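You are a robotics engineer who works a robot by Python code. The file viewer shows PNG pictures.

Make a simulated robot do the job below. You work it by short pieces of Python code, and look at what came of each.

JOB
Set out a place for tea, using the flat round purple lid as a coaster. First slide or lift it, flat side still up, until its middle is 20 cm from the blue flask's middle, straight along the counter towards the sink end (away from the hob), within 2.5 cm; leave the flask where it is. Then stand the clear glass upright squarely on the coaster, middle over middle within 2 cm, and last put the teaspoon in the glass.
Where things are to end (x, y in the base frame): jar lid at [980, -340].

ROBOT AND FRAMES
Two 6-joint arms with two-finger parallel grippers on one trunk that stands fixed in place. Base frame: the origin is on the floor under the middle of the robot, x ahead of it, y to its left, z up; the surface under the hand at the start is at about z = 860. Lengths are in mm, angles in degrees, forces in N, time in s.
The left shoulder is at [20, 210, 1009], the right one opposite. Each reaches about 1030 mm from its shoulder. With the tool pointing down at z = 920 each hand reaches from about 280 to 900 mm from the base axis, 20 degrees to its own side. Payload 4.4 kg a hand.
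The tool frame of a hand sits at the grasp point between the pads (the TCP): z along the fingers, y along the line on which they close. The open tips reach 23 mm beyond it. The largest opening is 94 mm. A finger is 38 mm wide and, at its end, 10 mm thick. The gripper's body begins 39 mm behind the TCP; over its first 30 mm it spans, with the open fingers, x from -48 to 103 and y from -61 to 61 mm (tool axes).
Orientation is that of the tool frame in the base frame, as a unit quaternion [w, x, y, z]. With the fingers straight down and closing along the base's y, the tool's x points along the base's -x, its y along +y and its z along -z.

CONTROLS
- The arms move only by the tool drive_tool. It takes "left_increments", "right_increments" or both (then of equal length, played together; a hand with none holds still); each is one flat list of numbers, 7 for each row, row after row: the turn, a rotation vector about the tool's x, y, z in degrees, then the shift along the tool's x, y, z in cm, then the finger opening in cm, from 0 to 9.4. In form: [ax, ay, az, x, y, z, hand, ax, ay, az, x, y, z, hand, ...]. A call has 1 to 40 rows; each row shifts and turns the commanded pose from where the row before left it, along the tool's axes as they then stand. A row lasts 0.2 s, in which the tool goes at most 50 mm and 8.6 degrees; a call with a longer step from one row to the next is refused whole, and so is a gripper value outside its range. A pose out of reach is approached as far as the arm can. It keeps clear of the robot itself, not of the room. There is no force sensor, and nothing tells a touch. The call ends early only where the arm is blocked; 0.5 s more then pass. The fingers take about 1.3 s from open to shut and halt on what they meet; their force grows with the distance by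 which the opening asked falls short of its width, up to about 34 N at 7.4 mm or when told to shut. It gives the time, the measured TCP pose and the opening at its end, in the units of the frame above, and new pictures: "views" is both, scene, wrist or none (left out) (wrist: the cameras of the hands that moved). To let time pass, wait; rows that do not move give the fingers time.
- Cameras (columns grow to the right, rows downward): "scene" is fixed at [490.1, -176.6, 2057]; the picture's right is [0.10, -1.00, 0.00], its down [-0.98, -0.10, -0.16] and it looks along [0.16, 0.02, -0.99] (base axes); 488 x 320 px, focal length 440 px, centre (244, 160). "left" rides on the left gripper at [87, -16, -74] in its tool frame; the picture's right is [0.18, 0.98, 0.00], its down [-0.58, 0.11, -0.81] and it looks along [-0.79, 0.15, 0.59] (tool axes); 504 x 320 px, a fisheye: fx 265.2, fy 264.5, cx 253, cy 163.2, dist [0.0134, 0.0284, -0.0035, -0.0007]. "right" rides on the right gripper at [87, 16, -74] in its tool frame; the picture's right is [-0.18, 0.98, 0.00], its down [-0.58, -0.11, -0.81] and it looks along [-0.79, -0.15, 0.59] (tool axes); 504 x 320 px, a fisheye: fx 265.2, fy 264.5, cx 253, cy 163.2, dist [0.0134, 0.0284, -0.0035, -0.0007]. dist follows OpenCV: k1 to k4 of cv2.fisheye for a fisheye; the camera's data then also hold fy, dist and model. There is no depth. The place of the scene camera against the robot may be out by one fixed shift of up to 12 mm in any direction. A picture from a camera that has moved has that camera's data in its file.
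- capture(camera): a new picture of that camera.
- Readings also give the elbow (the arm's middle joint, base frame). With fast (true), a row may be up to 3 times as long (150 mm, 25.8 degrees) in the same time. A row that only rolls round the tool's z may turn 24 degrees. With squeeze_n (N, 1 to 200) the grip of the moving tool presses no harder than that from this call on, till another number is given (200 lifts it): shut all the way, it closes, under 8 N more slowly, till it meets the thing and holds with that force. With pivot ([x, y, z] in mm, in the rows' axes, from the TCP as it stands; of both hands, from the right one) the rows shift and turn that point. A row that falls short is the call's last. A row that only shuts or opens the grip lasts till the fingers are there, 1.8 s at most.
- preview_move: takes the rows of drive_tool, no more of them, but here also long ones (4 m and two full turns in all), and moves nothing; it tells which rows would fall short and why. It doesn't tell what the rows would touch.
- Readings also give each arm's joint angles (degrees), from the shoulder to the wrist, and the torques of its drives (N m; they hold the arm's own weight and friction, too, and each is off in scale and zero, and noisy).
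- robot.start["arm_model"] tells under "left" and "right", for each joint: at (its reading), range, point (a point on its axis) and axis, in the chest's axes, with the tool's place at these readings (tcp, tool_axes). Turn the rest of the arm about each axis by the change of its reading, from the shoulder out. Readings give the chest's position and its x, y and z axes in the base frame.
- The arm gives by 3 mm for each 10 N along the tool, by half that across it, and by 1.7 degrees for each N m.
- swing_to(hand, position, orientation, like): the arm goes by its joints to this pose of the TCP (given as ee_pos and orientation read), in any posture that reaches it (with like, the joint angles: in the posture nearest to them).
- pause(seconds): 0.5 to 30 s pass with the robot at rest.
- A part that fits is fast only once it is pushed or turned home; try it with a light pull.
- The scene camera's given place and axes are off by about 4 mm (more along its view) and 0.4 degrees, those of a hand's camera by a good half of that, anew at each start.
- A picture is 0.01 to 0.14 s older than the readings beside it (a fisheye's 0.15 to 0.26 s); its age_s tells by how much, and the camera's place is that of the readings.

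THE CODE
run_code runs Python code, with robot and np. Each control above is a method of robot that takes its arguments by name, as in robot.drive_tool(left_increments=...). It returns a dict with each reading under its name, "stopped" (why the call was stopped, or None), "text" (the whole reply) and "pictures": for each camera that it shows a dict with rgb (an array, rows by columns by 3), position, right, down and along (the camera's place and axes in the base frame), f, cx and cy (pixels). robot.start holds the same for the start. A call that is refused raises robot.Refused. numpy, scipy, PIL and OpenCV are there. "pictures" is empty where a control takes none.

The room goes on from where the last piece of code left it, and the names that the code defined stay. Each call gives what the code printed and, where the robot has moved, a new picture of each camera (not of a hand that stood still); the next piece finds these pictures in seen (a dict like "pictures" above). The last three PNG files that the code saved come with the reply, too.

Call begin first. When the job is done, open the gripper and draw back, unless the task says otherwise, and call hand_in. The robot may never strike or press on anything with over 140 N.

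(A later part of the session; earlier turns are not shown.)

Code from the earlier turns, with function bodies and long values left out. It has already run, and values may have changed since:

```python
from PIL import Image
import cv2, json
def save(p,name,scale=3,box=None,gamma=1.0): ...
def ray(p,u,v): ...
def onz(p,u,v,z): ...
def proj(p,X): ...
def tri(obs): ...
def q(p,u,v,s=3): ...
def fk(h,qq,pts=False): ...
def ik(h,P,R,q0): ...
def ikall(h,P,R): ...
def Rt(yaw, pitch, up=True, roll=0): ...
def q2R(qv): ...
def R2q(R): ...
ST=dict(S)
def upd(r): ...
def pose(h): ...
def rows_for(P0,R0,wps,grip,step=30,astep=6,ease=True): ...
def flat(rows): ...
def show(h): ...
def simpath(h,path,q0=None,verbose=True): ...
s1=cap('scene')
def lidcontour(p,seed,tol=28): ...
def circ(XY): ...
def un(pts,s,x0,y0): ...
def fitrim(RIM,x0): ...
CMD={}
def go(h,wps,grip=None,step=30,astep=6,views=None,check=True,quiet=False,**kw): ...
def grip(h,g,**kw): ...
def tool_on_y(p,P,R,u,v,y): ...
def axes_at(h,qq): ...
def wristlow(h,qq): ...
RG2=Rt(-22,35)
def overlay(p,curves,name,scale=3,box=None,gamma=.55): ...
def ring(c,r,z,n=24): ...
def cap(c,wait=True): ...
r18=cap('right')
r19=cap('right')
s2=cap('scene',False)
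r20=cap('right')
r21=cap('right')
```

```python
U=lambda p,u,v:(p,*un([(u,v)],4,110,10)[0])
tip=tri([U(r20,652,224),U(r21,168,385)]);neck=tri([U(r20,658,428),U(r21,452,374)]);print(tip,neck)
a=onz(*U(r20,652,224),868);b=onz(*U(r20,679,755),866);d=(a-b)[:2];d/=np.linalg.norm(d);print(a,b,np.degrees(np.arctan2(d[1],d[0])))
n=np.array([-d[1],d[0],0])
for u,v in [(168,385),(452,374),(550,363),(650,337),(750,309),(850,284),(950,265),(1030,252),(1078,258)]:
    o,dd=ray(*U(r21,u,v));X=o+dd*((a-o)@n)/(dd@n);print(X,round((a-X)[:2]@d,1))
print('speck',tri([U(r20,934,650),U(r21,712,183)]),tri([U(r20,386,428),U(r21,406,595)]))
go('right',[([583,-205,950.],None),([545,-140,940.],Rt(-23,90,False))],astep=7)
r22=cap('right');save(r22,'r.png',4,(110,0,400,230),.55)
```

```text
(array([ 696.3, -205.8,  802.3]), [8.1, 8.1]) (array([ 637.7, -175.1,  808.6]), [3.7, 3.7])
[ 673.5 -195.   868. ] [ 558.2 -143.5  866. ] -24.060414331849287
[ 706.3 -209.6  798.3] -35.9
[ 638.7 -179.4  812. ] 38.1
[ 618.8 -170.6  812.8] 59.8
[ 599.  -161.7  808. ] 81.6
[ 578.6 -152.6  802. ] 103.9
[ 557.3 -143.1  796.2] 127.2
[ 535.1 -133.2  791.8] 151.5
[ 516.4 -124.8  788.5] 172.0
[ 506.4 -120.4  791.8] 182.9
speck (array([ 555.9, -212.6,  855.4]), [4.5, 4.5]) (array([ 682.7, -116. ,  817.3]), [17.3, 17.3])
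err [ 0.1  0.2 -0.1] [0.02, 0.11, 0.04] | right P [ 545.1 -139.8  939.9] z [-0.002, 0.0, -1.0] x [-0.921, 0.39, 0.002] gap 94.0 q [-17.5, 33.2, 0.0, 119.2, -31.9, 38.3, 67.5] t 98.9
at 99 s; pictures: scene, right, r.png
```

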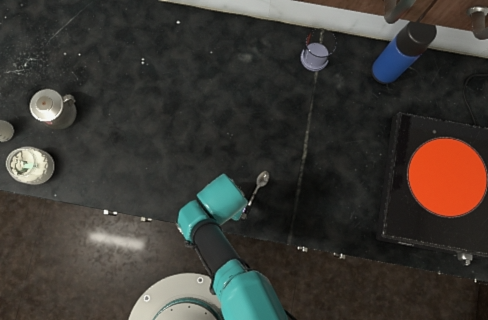

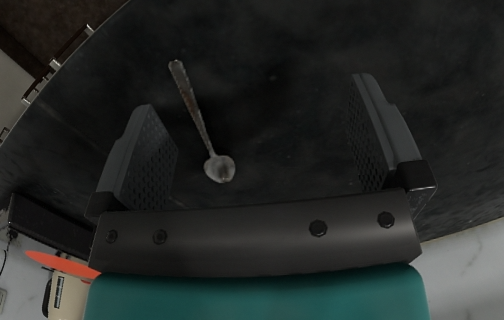

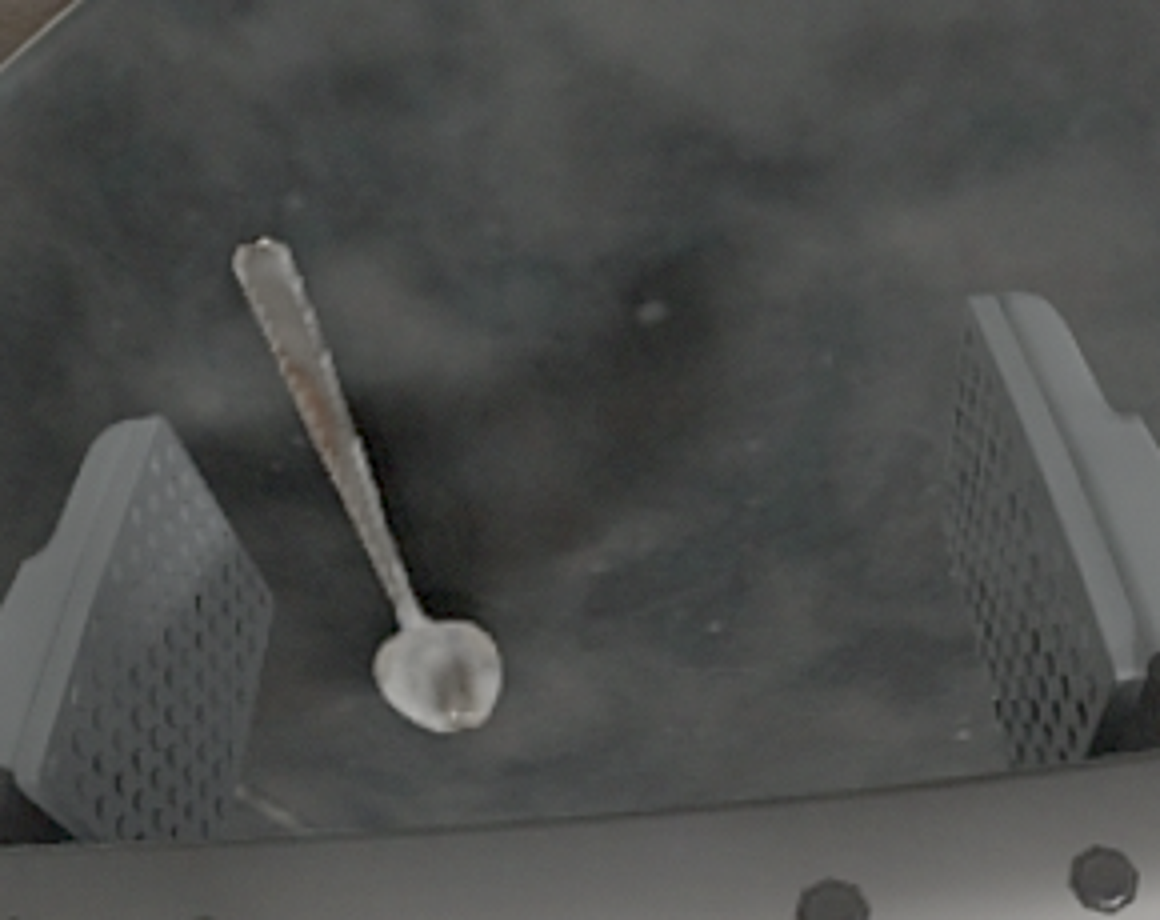

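```python
V=lambda p,u,v:(p,*un([(u,v)],4,110,0)[0])
tip=tri([V(r22,455,730),U(r21,168,385)]);neck=tri([V(r22,409,615),U(r21,452,374)]);end=tri([V(r22,258,240),U(r21,1078,258)]);print(tip,neck,end)
a=tip[0];b=end[0];d=(a-b)[:2];L=np.linalg.norm(d);d/=L;print(L,np.degrees(np.arctan2(d[1],d[0])))
n=np.array([-d[1],d[0],0])
for u,v in [(168,385),(452,374),(550,363),(650,337),(750,309),(850,284),(950,265),(1030,252),(1078,258)]:
    o,dd=ray(*U(r21,u,v));X=o+dd*((a-o)@n)/(dd@n);print(X,round((a-X)[:2]@d,1))
s3=cap('scene');r23=cap('right',False)
print(np.abs(r23['rgb'].astype(int)-r22['rgb']).mean())
save(s3,'s.png',3,gamma=.6)
df=np.abs(cv2.GaussianBlur(s3['rgb'].astype(np.float32)-s1['rgb'],(3,3),0)).max(2);Image.fromarray(np.clip(df*4,0,255).astype(np.uint8)).resize((976,640)).save('d.png')
```

```text
(array([ 641.1, -240. ,  870.8]), [0.8, 0.8]) (array([ 600.5, -218.4,  872.7]), [1.5, 1.5]) (array([ 516.1, -182.7,  863.9]), [0.1, 0.1])
137.59142224767726 -24.630783893103086
[ 641.  -240.   869.8] 0.2
[ 599.2 -220.8  877.8] 46.2
[ 586.8 -215.1  878.1] 59.8
[ 574.4 -209.4  875. ] 73.4
[ 561.7 -203.6  871. ] 87.5
[ 548.3 -197.5  867.2] 102.2
[ 534.3 -191.   864.2] 117.5
[ 522.5 -185.6  861.9] 130.5
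[ 516.1 -182.7  863.9] 137.5
6.264099702380952
at 100 s; pictures: scene, s.png, d.png
```

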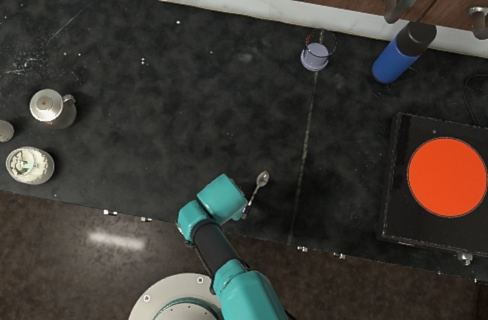

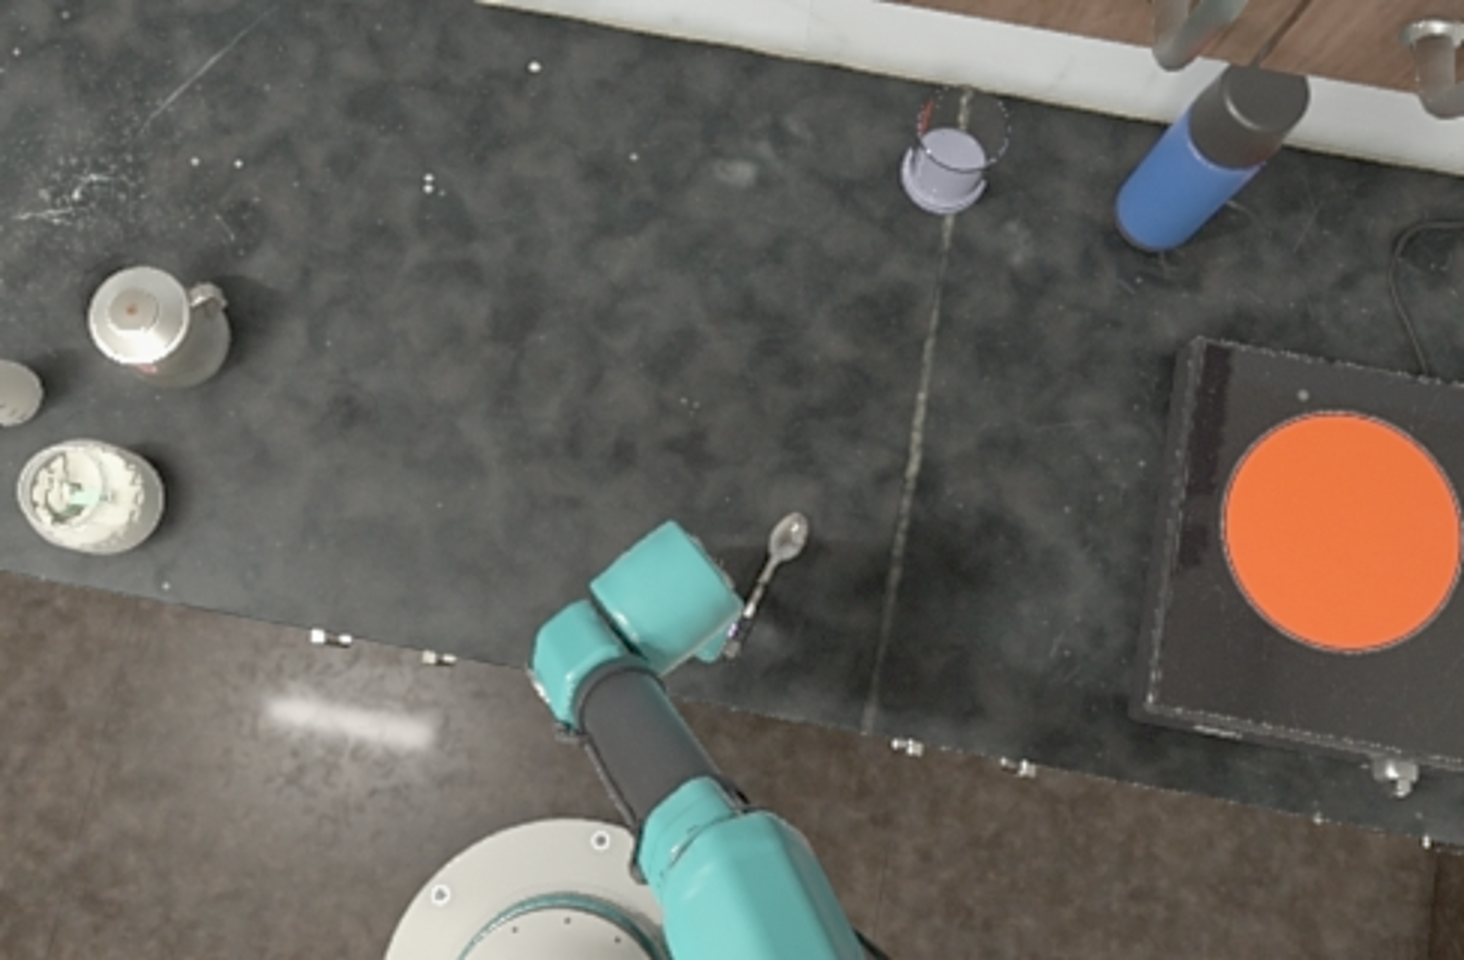

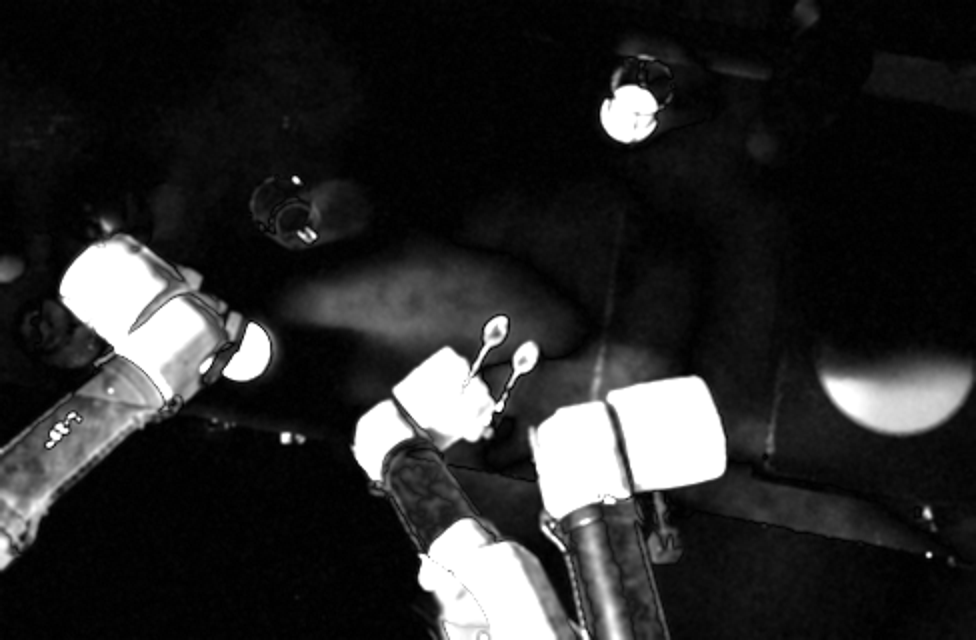

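```python
RS=Rt(-24.6,90,False)
go('right',[([536.5,-192,935.],RS)],grip=3.2,step=15)
go('right',[([536.5,-192,905.],RS)],step=10,quiet=True)
r24=cap('right')
line=np.array([[641,-240,870.8],[600,-220,875],[574.4,-209.4,875],[548.3,-197.5,867],[534.3,-191,864],[516.1,-182.7,863.9]])
overlay(r24,[line],'r.png',4,(110,0,400,230))
```

```text
err [-0.1 -2.2 -2.1] [0.02, 0.11, 0.11] | right P [ 536.4 -194.2  932.9] z [-0.002, 0.0, -1.0] x [-0.91, 0.414, 0.002] gap 52.9 q [-12.0, 30.5, 0.0, 122.0, -33.8, 36.8, 65.4] t 101.4
err [-0.4 -1.2 -1.3] [0.02, 0.11, 0.11] | [ 536.1 -193.2  903.7] 32.0 [-10.06, -23.12, 0.13, -7.42, -0.49, 0.03, 0.12]
at 104 s; pictures: scene, right, r.png
```

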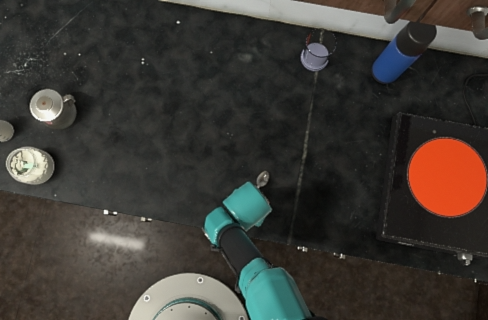

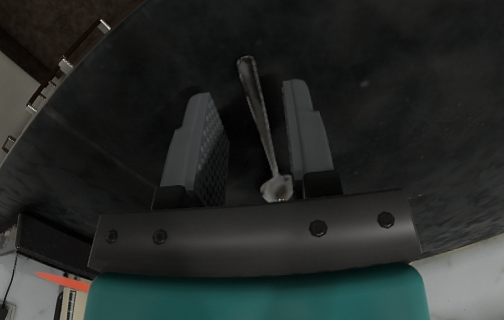

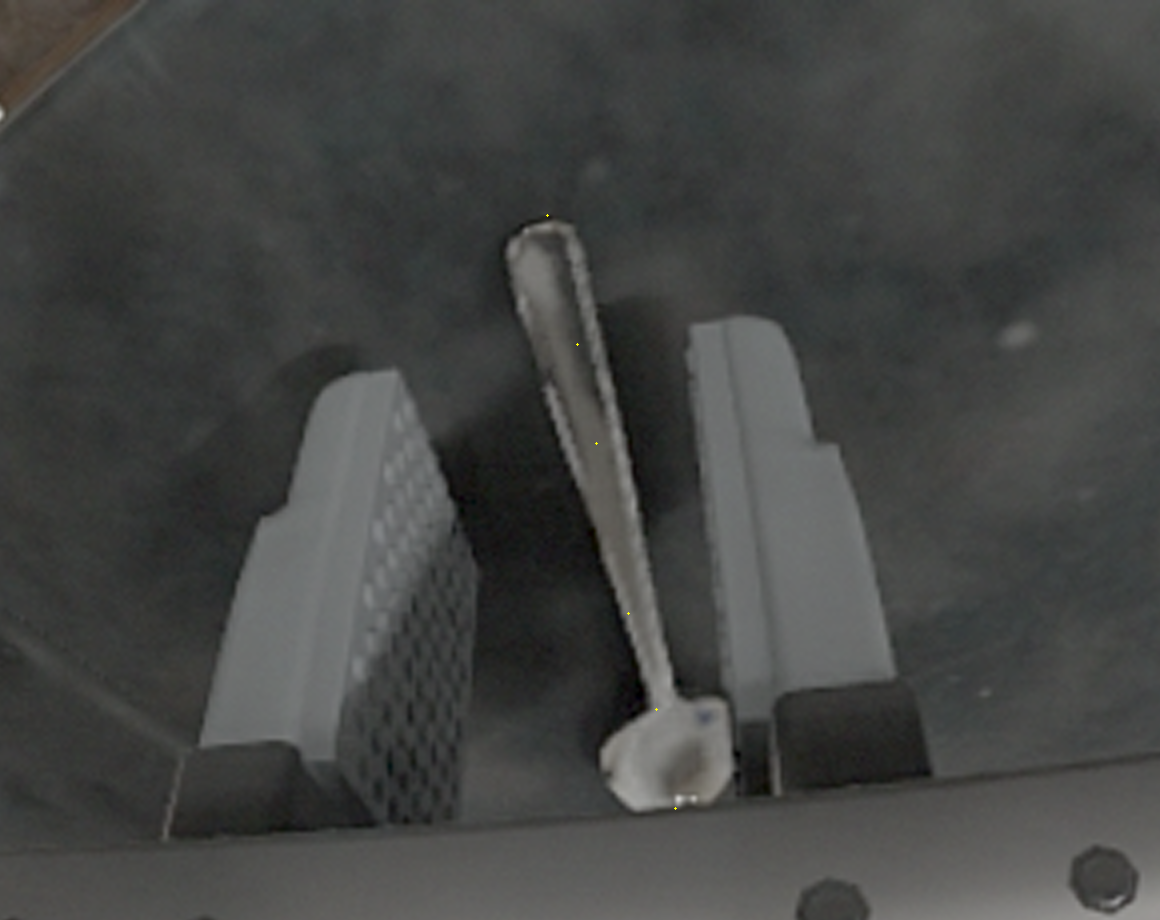

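```python
XY=[536.7,-191.5]
go('right',[(XY+[891.],RS)],step=7,quiet=True)
go('right',[(XY+[888.],RS)],quiet=True)
t0=np.array(ST['right_joint torques'])
for z in (886,885,884,883,882):
    go('right',[(XY+[z],RS)],quiet=True)
    t=np.array(ST['right_joint torques'])
    if t[1]-t0[1]>1.5: print('touch',z);break
r25=cap('right');overlay(r25,[line],'r.png',4,(110,0,400,230))
```

```text
err [ 0.9 -2.1 -1.5] [0.02, 0.11, 0.11] | [ 537.6 -193.6  889.5] 32.0 [-10.05, -23.03, 0.42, -7.37, -0.42, 0.01, 0.06]
err [ 0.8 -0.3 -0.5] [0.02, 0.11, 0.11] | [ 537.5 -191.8  887.5] 32.0 [-9.47, -23.0, -0.05, -6.81, -0.55, -0.03, 0.1]
err [-0.4 -0.1 -2.3] [0.11, -0.02, 0.11] | [ 536.3 -191.6  883.7] 32.0 [-9.81, -23.47, 0.04, -6.81, -0.48, -0.01, 0.18]
err [ 0.9 -1.4 -1.1] [0.14, 0.09, 0.11] | [ 537.6 -192.9  883.9] 32.0 [-9.88, -22.58, 0.04, -6.3, -0.5, -0.01, 0.1]
err [ 0.7 -2.1  0. ] [0.02, 0.11, 0.11] | [ 537.4 -193.6  884. ] 32.0 [-9.37, -22.39, 0.14, -7.42, -0.55, 0.05, 0.14]
err [ 0.7 -2.1  0.6] [0.02, 0.11, 0.11] | [ 537.4 -193.6  883.6] 32.1 [-9.51, -21.91, 0.17, -6.32, -0.41, -0.15, 0.12]
err [ 0.7 -2.   1.6] [0.0, 0.0, 0.11] | [ 537.4 -193.5  883.6] 32.1 [-9.22, -20.97, 0.01, -6.35, -0.38, -0.04, 0.07]
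touch 882
at 108 s; pictures: scene, right, r.png
```

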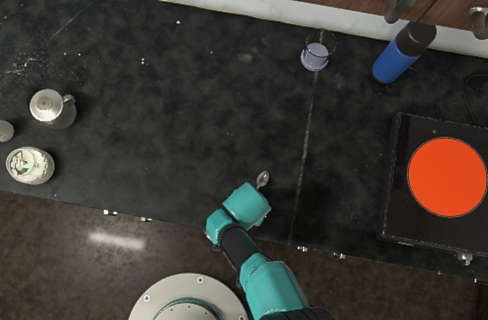

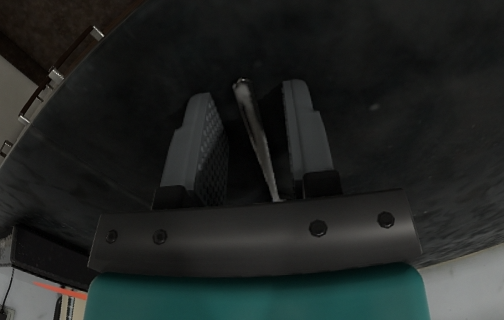

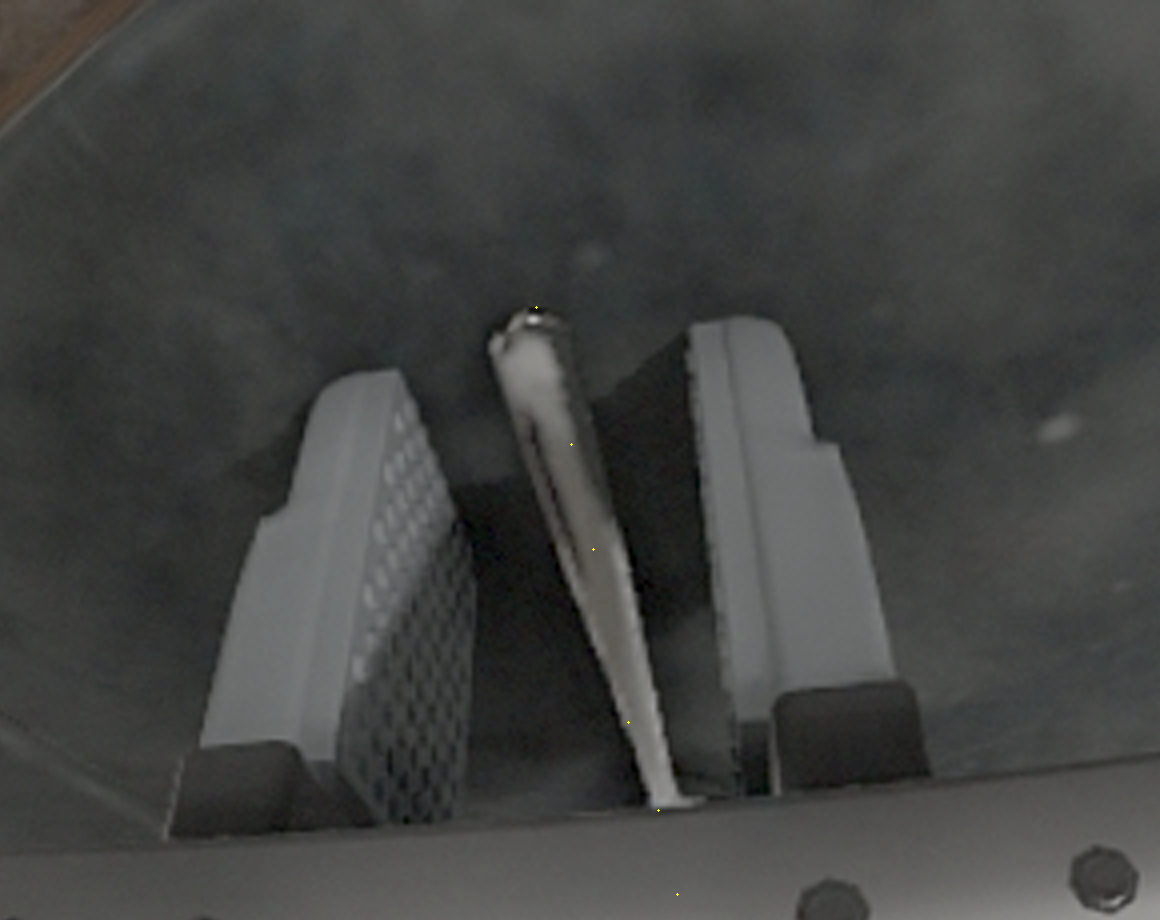

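```python
go('right',[(XY+[884.4],RS)],quiet=True)
grip('right',0,squeeze_n=25)
r26=cap('right')
go('right',[(XY+[915.],RS)],step=8,quiet=True)
r27=cap('right')
save(r26,'a.png',4,(150,40,360,230),.55);save(r27,'b.png',4,(150,40,360,230),.55)
```

```text
err [ 0.8 -1.9 -0.8] [0.0, 0.0, 0.11] | [ 537.5 -193.4  883.6] 32.0 [-10.43, -23.8, -0.01, -7.44, -0.41, 0.11, 0.1]
gap 8.0 [ 537.5 -193.4  883.7]
err [-0.1 -0.5 -1.9] [0.0, 0.0, 0.11] | [ 536.6 -192.   913.1] 8.0 [-9.93, -22.18, 0.01, -8.07, -0.56, 0.14, 0.08]
at 112 s; pictures: scene, right, a.png, b.png
```

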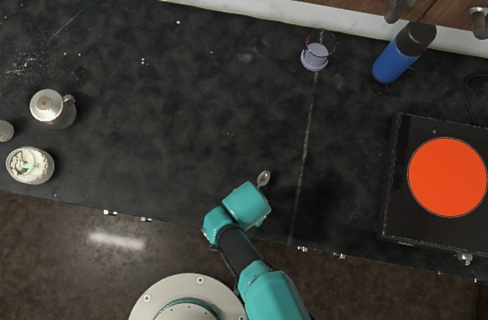

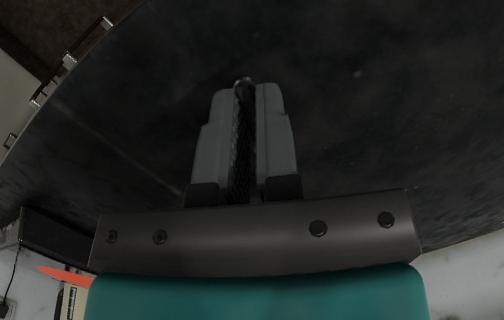

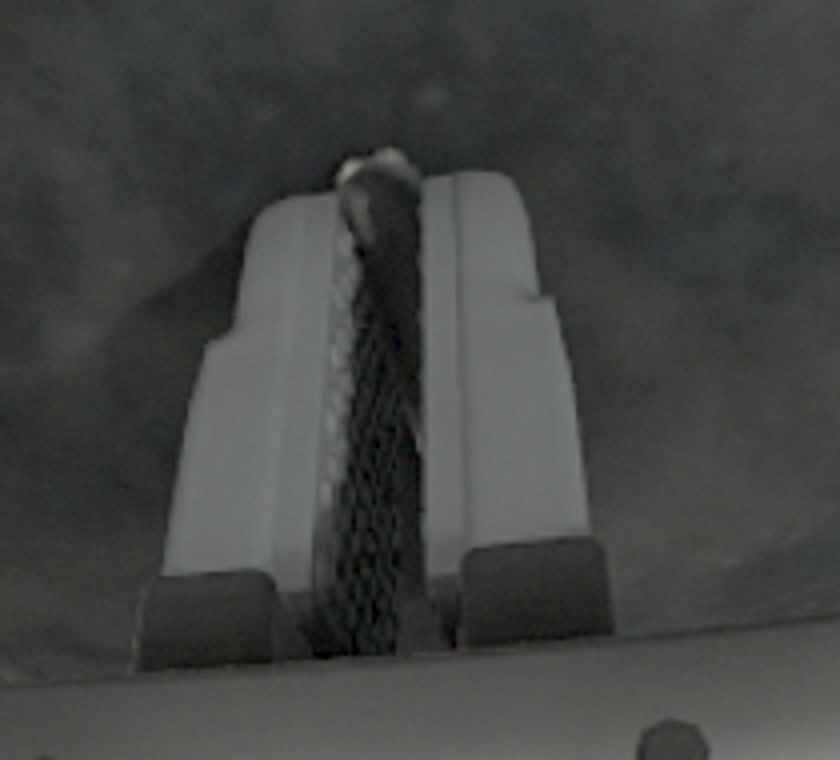

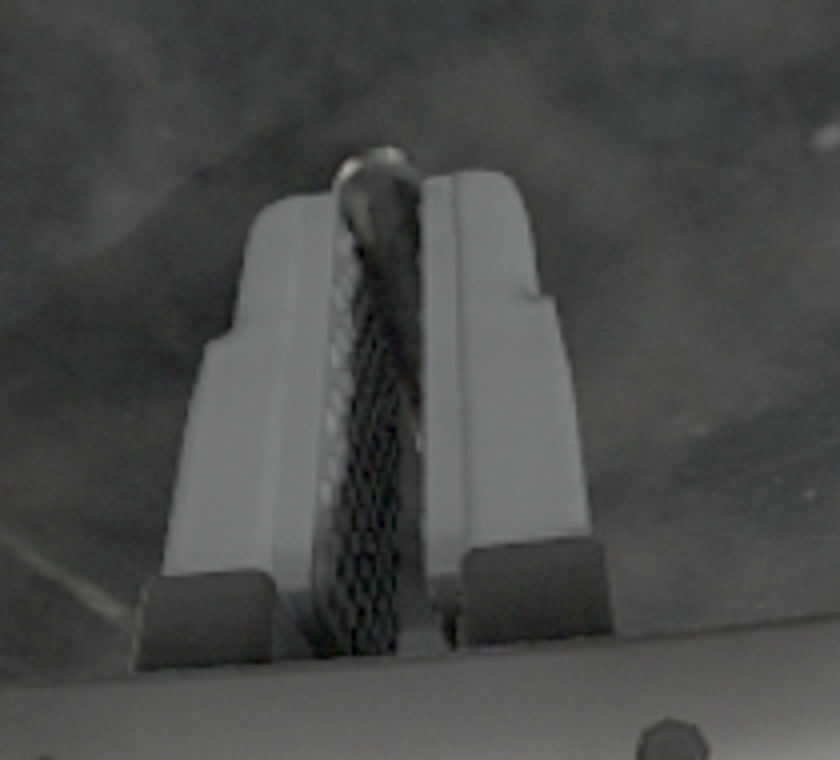

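```python
go('right',[([620,-215,940.],RS)],step=15,quiet=True)
Pm,Rm=pose('left');CMD['left']=(Pm.copy(),Rm.copy())
go('left',[([560,250,1150],Rt(-50,90,False)),([690,60,1010],Rt(-85,72,False))],astep=7)
l4=cap('left')
P,R=pose('right')
SP=np.array([RS.T@(x-np.array([537.5,-193.4,883.6])) for x in line]);print(SP)
overlay(l4,[P+SP@R.T],'l.png',4,(110,0,400,230))
```

```text
err [-0.3 -1.5 -0.7] [0.02, 0.11, 0.11] | [ 619.7 -216.5  939.3] 8.0 [-11.03, -25.81, -0.01, -9.08, -0.78, 0.05, 0.17]
err [-1.1  2.4 -0.6] [-0.01, 0.13, 0.48] | left P [ 688.9   62.4 1009.4] z [0.027, -0.308, -0.951] x [-0.092, 0.947, -0.309] gap 93.9 q [-18.3, 43.7, 0.0, 82.8, -3.2, 52.9, -64.6] t 119.0
[[-113.5    0.7   12.8]
 [ -67.9    1.8    8.6]
 [ -40.2    0.8    8.6]
 [ -11.5    0.8   16.6]
 [   3.9    0.9   19.6]
 [  23.9    0.8   19.7]]
at 119 s; pictures: scene, right, left, l.png
```

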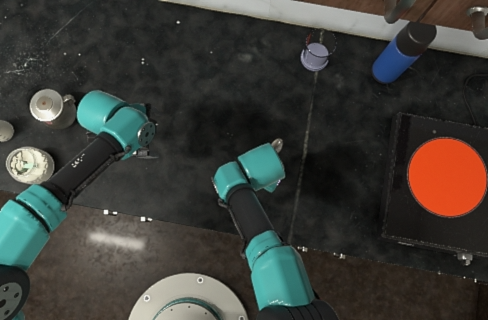

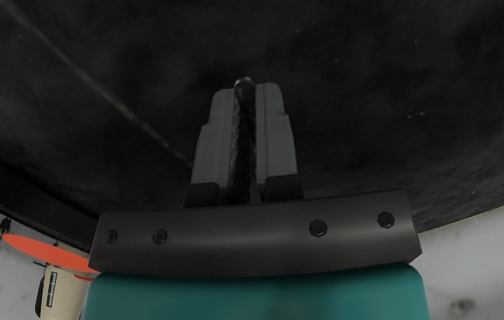

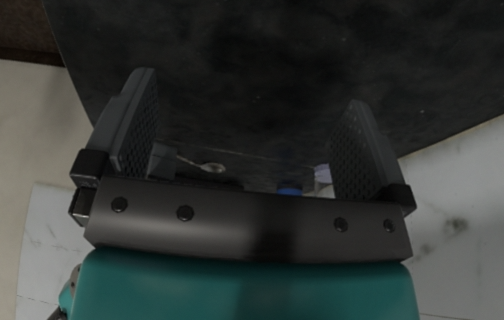

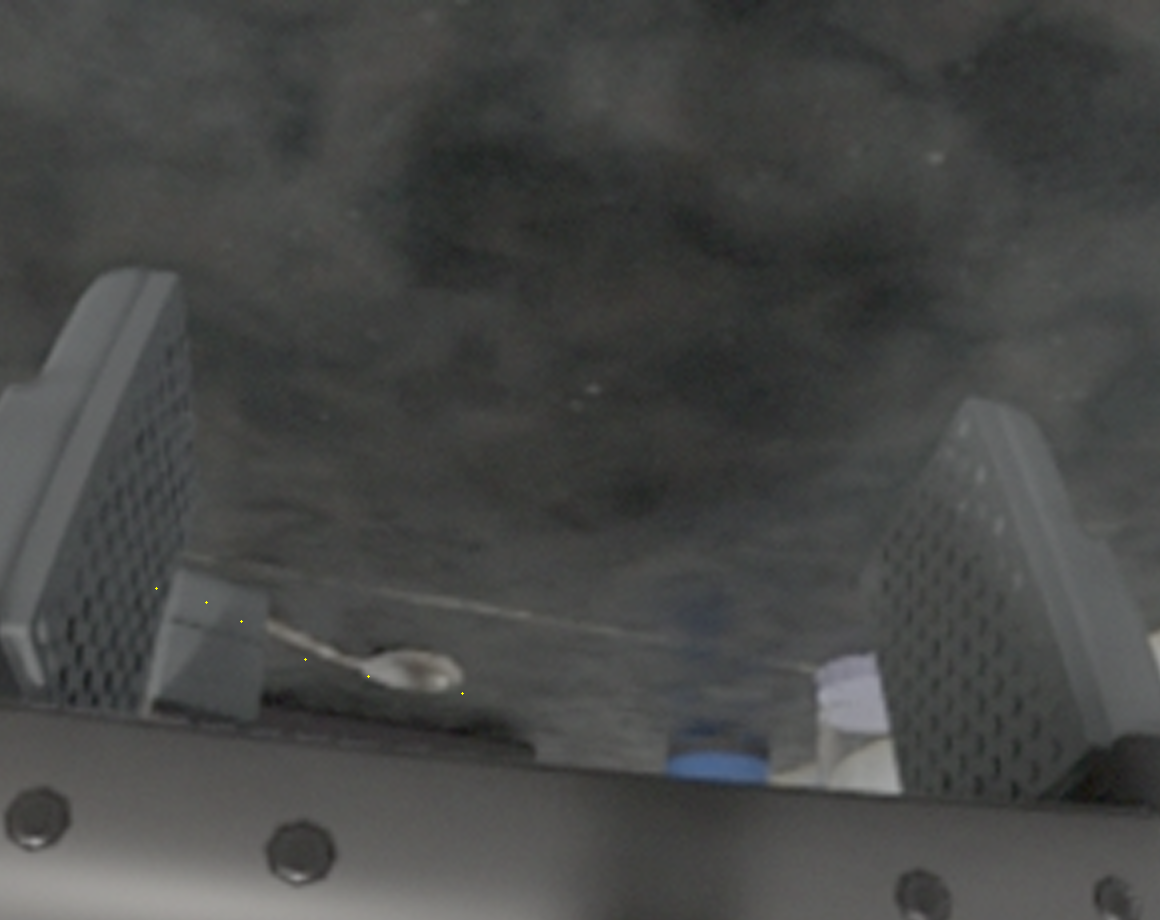

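```python
RI=Rt(-22,24)
hd=np.array([np.cos(np.radians(-22)),np.sin(np.radians(-22)),0]);GC=np.array([979.8,-341,0])
P,R=CMD['right']
wps=[([660,-240,950],Rt(60,90,False)),([700,-250,960],Rt(-30,90,True)),([740,-255,1020],Rt(-22,55)),([760,-260,1040],RI),([860,-295,1110],RI),(GC+hd*25+[0,0,1105],RI),(GC+hd*17+[0,0,995],RI)]
qq=ST['right_joint angles']
for w in wps:
    rows,path=rows_for(P,R,[w],9.4);qq,_,_=simpath('right',path,qq);P,R=path[-1];print('   ',w[0],wristlow('right',qq),'tip',P+R@SP[0])
```

```text
sim end [ -6.7  39.    0.   96.8 -26.5  49.7 -35. ] maxstep 6.0 maxerr 0.0
    [660, -240, 950] (1079, array([ 630.4, -176.5, 1127. ])) tip [ 716.1 -141.3  937.2]
sim end [  -5.9   42.5    0.    87.1  -24.6   55.1 -129. ] maxstep 5.9 maxerr 0.0
    [700, -250, 960] (1089, array([ 675.1, -184.7, 1137. ])) tip [ 601.3 -193.9  947.2]
sim end [ -5.3  35.    0.  104.5 -81.1  32.4 -89.6] maxstep 12.6 maxerr 0.0
    [740, -255, 1020] (1056, array([ 592.6, -195.9, 1124.9])) tip [ 660.3 -223.6  944.4]
sim end [   1.    36.3    0.   109.5 -141.4   45.6  -40.6] maxstep 13.0 maxerr 0.0
    [760, -260, 1040] (1001, array([ 573. , -241.8, 1070.4])) tip [ 727.8 -247.7  931.1]
sim end [   0.4   41.1    0.    87.5 -125.4   33.9  -60.6] maxstep 4.7 maxerr 0.0
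    [860, -295, 1110] (1056, array([ 674.2, -257. , 1126.3])) tip [ 827.8 -282.7 1001.1]
sim end [  -0.1   68.3    0.    30.4  -73.9   28.8 -119.2] maxstep 15.3 maxerr 0.0
    [1003.  -350.4 1105. ] (1051, array([ 842.9, -248.8, 1121.2])) tip [ 970.7 -338.1  996.1]
sim end [   5.4   66.9    0.    48.8 -111.1   24.   -79.9] maxstep 11.4 maxerr 0.0
    [ 995.6 -347.4  995. ] (936, array([ 815.1, -287.6, 1004. ])) tip [ 963.3 -335.1  886.1]
at 119 s; pictures: none, as the robot has not moved
```

```python
go('right',wps[:2],astep=6,quiet=True)
go('right',[wps[2],([790,-265,1030],RI)],astep=5)
go('left',[([800,0,1010],Rt(-88,55,False))],astep=7)
l5=cap('left')
P,R=pose('right')
box=np.array([[-48,0,-39],[-19,0,23],[19,0,23],[-48,0,-69],[103,0,-39]])
overlay(l5,[P+SP@R.T,P+box@R.T],'l.png',4,(110,0,400,230))
```

```text
err [ 0.4  0.2 -1.8] [0.0, 0.0, 0.09] | [ 700.4 -249.8  958.2] 8.0 [-13.08, -30.01, 0.15, -10.62, -0.84, 0.11, 0.14]
err [ 0.9  1.  -1.4] [-0.02, -0.05, -0.0] | right P [ 790.9 -264.  1028.6] z [0.847, -0.342, -0.406] x [0.376, -0.152, 0.914] gap 8.0 q [1.6, 39.9, 0.0, 103.9, -140.8, 43.8, -42.0] t 130.3
err [-1.1  1.9 -2.8] [0.28, 0.28, -0.05] | left P [ 798.9    1.9 1007.2] z [0.016, -0.569, -0.822] x [-0.031, 0.821, -0.569] gap 93.9 q [-15.9, 60.9, 0.0, 47.1, 15.0, 67.8, -77.5] t 131.9
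at 132 s; pictures: scene, right, left, l.png
```

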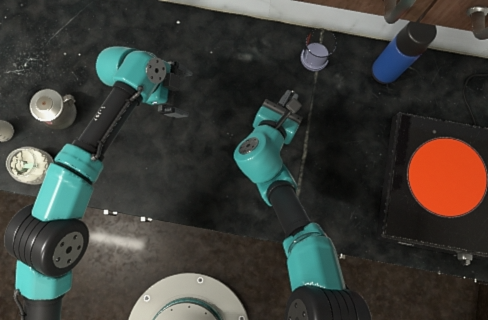

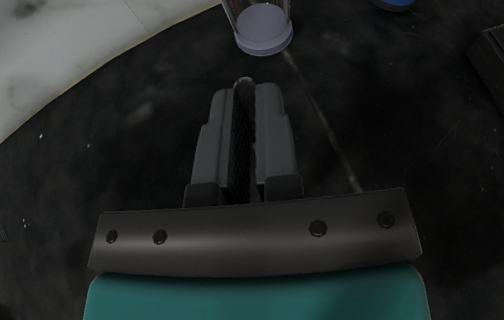

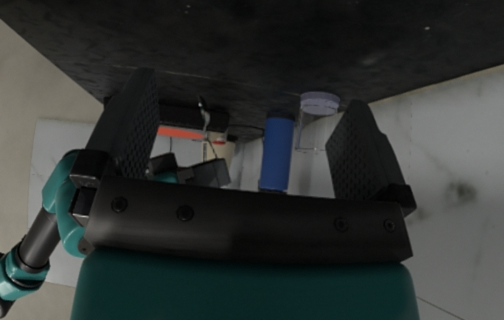

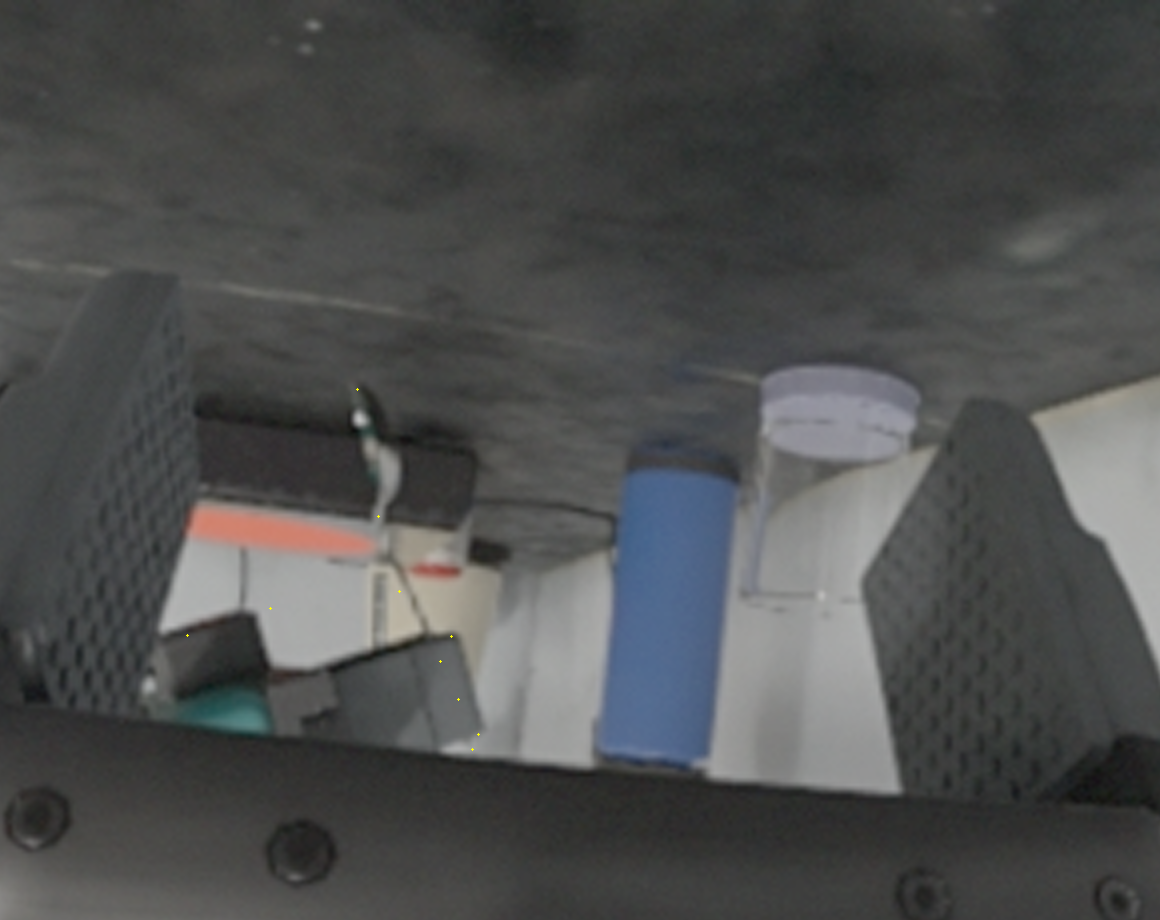

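```python
go('left',[([810,5,1010],Rt(-74,52,False))],astep=7,quiet=True)
go('right',[([860,-295,1105],RI),(GC+hd*21+[0,0,1100],RI)],step=20)
go('right',[(GC+hd*21+[0,0,1065],RI)],step=12)
l6=cap('left');r28=cap('right',False)
P,R=pose('right')
overlay(l6,[P+SP@R.T,P+box@R.T,ring(GC,39.5,963)],'l.png',6,(170,70,350,200))
overlay(r28,[ring(GC,39.5,963),P+SP@R.T],'r.png',4,(110,0,400,230))
```

```text
err [ 0.7  2.8 -3.4] [-0.04, 0.21, 0.09] | [ 810.7    7.8 1006.6] 93.9 [-14.06, -28.12, 0.95, -11.39, -0.45, -0.31, -0.11]
err [-0.3  0.8  0.7] [0.12, 0.18, 0.05] | right P [ 999.  -348.1 1100.7] z [0.846, -0.341, -0.41] x [0.38, -0.154, 0.912] gap 8.0 q [0.4, 65.6, 0.0, 37.3, -81.3, 27.3, -110.9] t 137.1
err [ 1.5  1.6 -1.7] [0.06, 0.03, -0.11] | right P [1000.8 -347.3 1063.3] z [0.846, -0.343, -0.408] x [0.377, -0.154, 0.913] gap 8.0 q [2.1, 66.3, 0.0, 41.2, -90.8, 25.4, -100.7] t 138.4
at 139 s; pictures: scene, right, left, l.png, r.png
```

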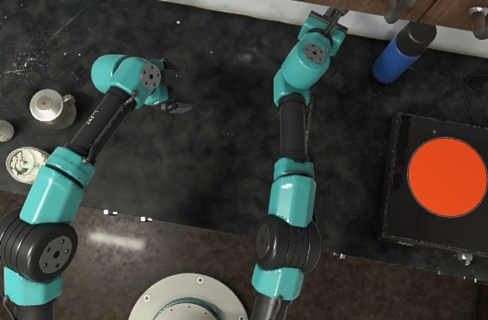

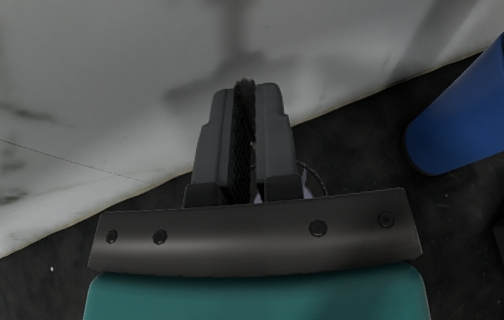

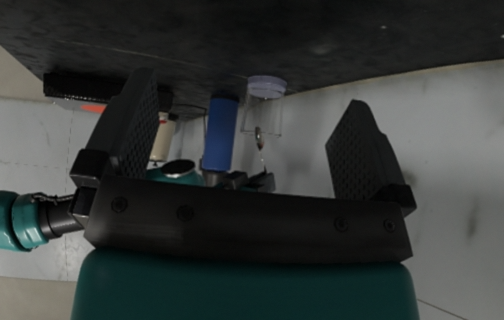

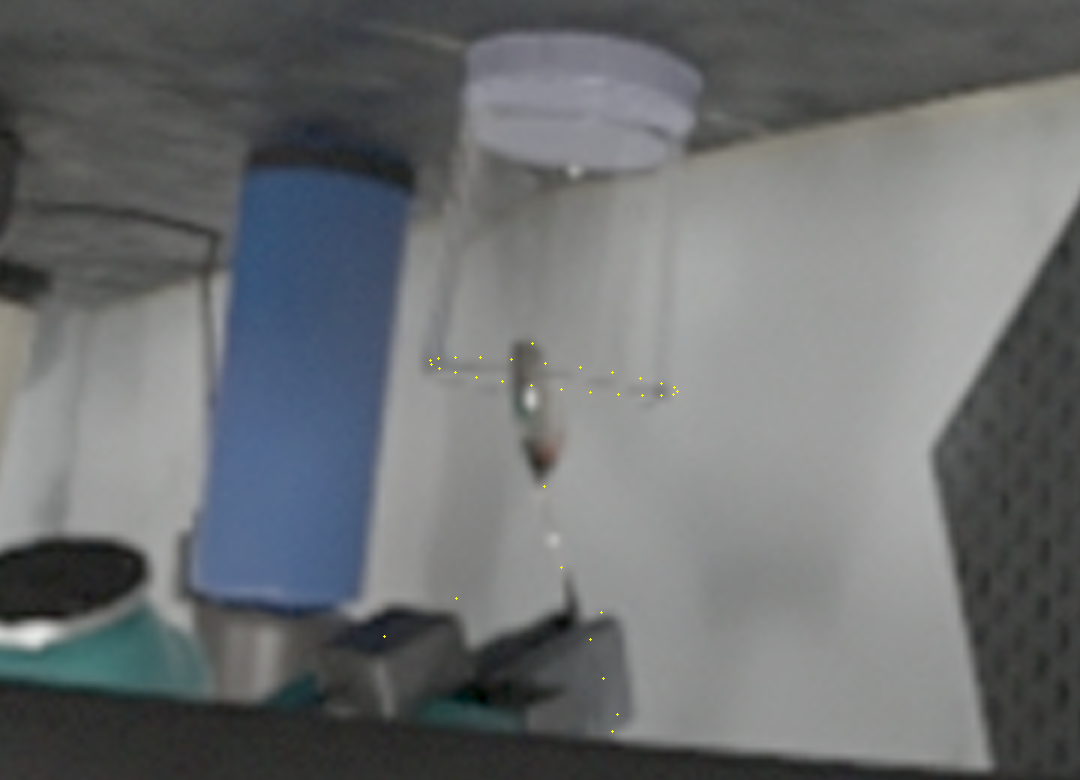

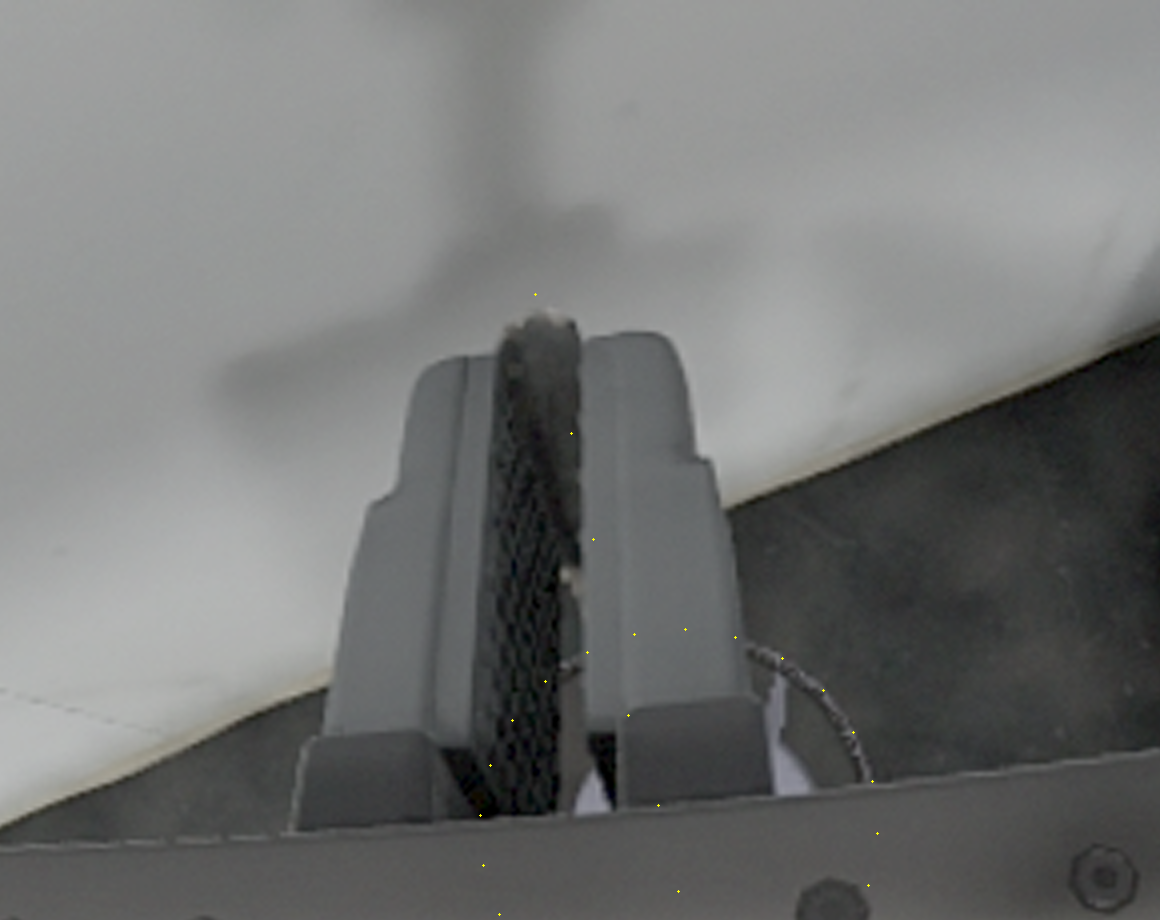

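```python
go('right',[(GC+hd*17+[0,0,1015],RI)],step=10,quiet=True)
go('right',[(GC+hd*16.5+[0,0,1001],RI)],step=5,quiet=True)
l7=cap('left');r29=cap('right',False)
P,R=pose('right');print(P+SP@R.T,P+box@R.T)
overlay(l7,[P+SP@R.T,P+box@R.T,ring(GC,39.5,963)],'l.png',8,(210,60,320,175))
```

```text
err [ 2.   1.5 -1.2] [0.06, 0.03, -0.11] | [ 997.6 -345.9 1013.8] 8.0 [-16.33, -39.08, -0.03, -13.02, -0.38, 0.1, 0.14]
err [ 1.   1.1 -0.8] [0.11, 0.09, 0.06] | [ 996.1 -346.1 1000.2] 8.0 [-16.31, -39.18, 0.1, -12.69, -0.41, 0.21, 0.14]
[[ 963.8 -333.6  891.4]
 [ 977.1 -340.2  934.8]
 [ 987.9 -343.5  960.1]
 [1005.5 -350.6  983. ]
 [1013.8 -354.1  995.9]
 [1021.5 -357.2 1014.1]] [[ 945.  -325.2  972.4]
 [1008.4 -351.   973.6]
 [1022.7 -356.8 1008.3]
 [ 919.6 -314.9  984.6]
 [1002.  -348.5 1110.3]]
at 142 s; pictures: scene, right, l.png
```

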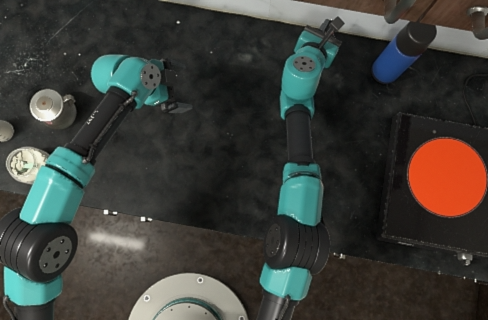

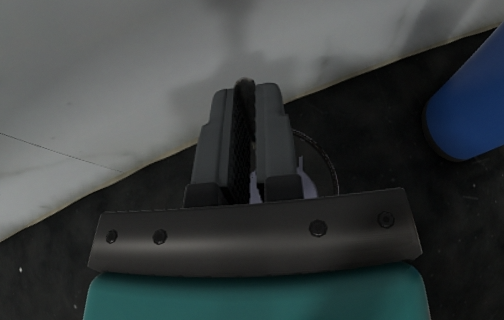

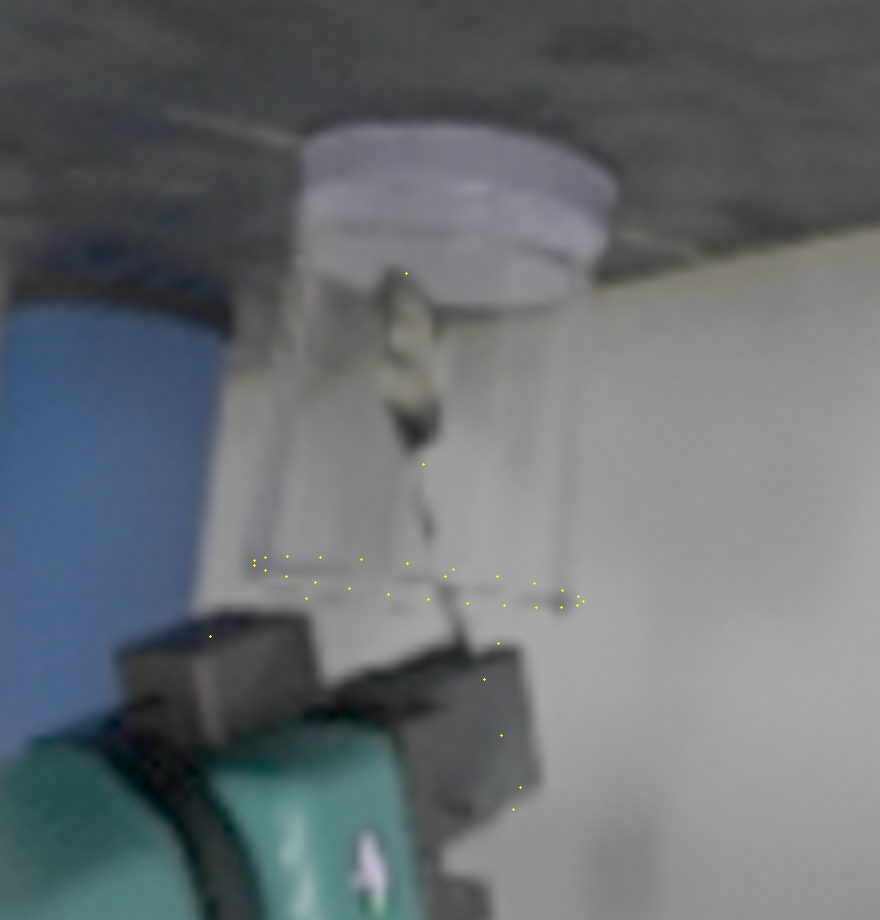

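```python
go('right',[(GC+hd*16.5+[0,0,996],RI)],step=3,quiet=True)
l8=cap('left')
grip('right',1.3)
upd(robot.pause(seconds=0.7))
grip('right',2.6)
l9=cap('left');r30=cap('right',False)
save(l8,'a.png',7,(210,60,320,175),.55);save(l9,'b.png',7,(210,60,320,175),.55);save(r30,'r.png',4,(110,0,400,230),.55)
```

```text
err [0.4 0.2 1.3] [0.14, -0.08, -0.04] | [ 995.5 -347.   997.3] 8.0 [-15.57, -36.71, 0.08, -10.43, -0.18, 0.21, 0.14]
gap 12.9 [ 996.  -346.1  994.9]
gap 26.1 [ 996.  -346.1  995. ]
at 146 s; pictures: scene, right, a.png, b.png, r.png
```

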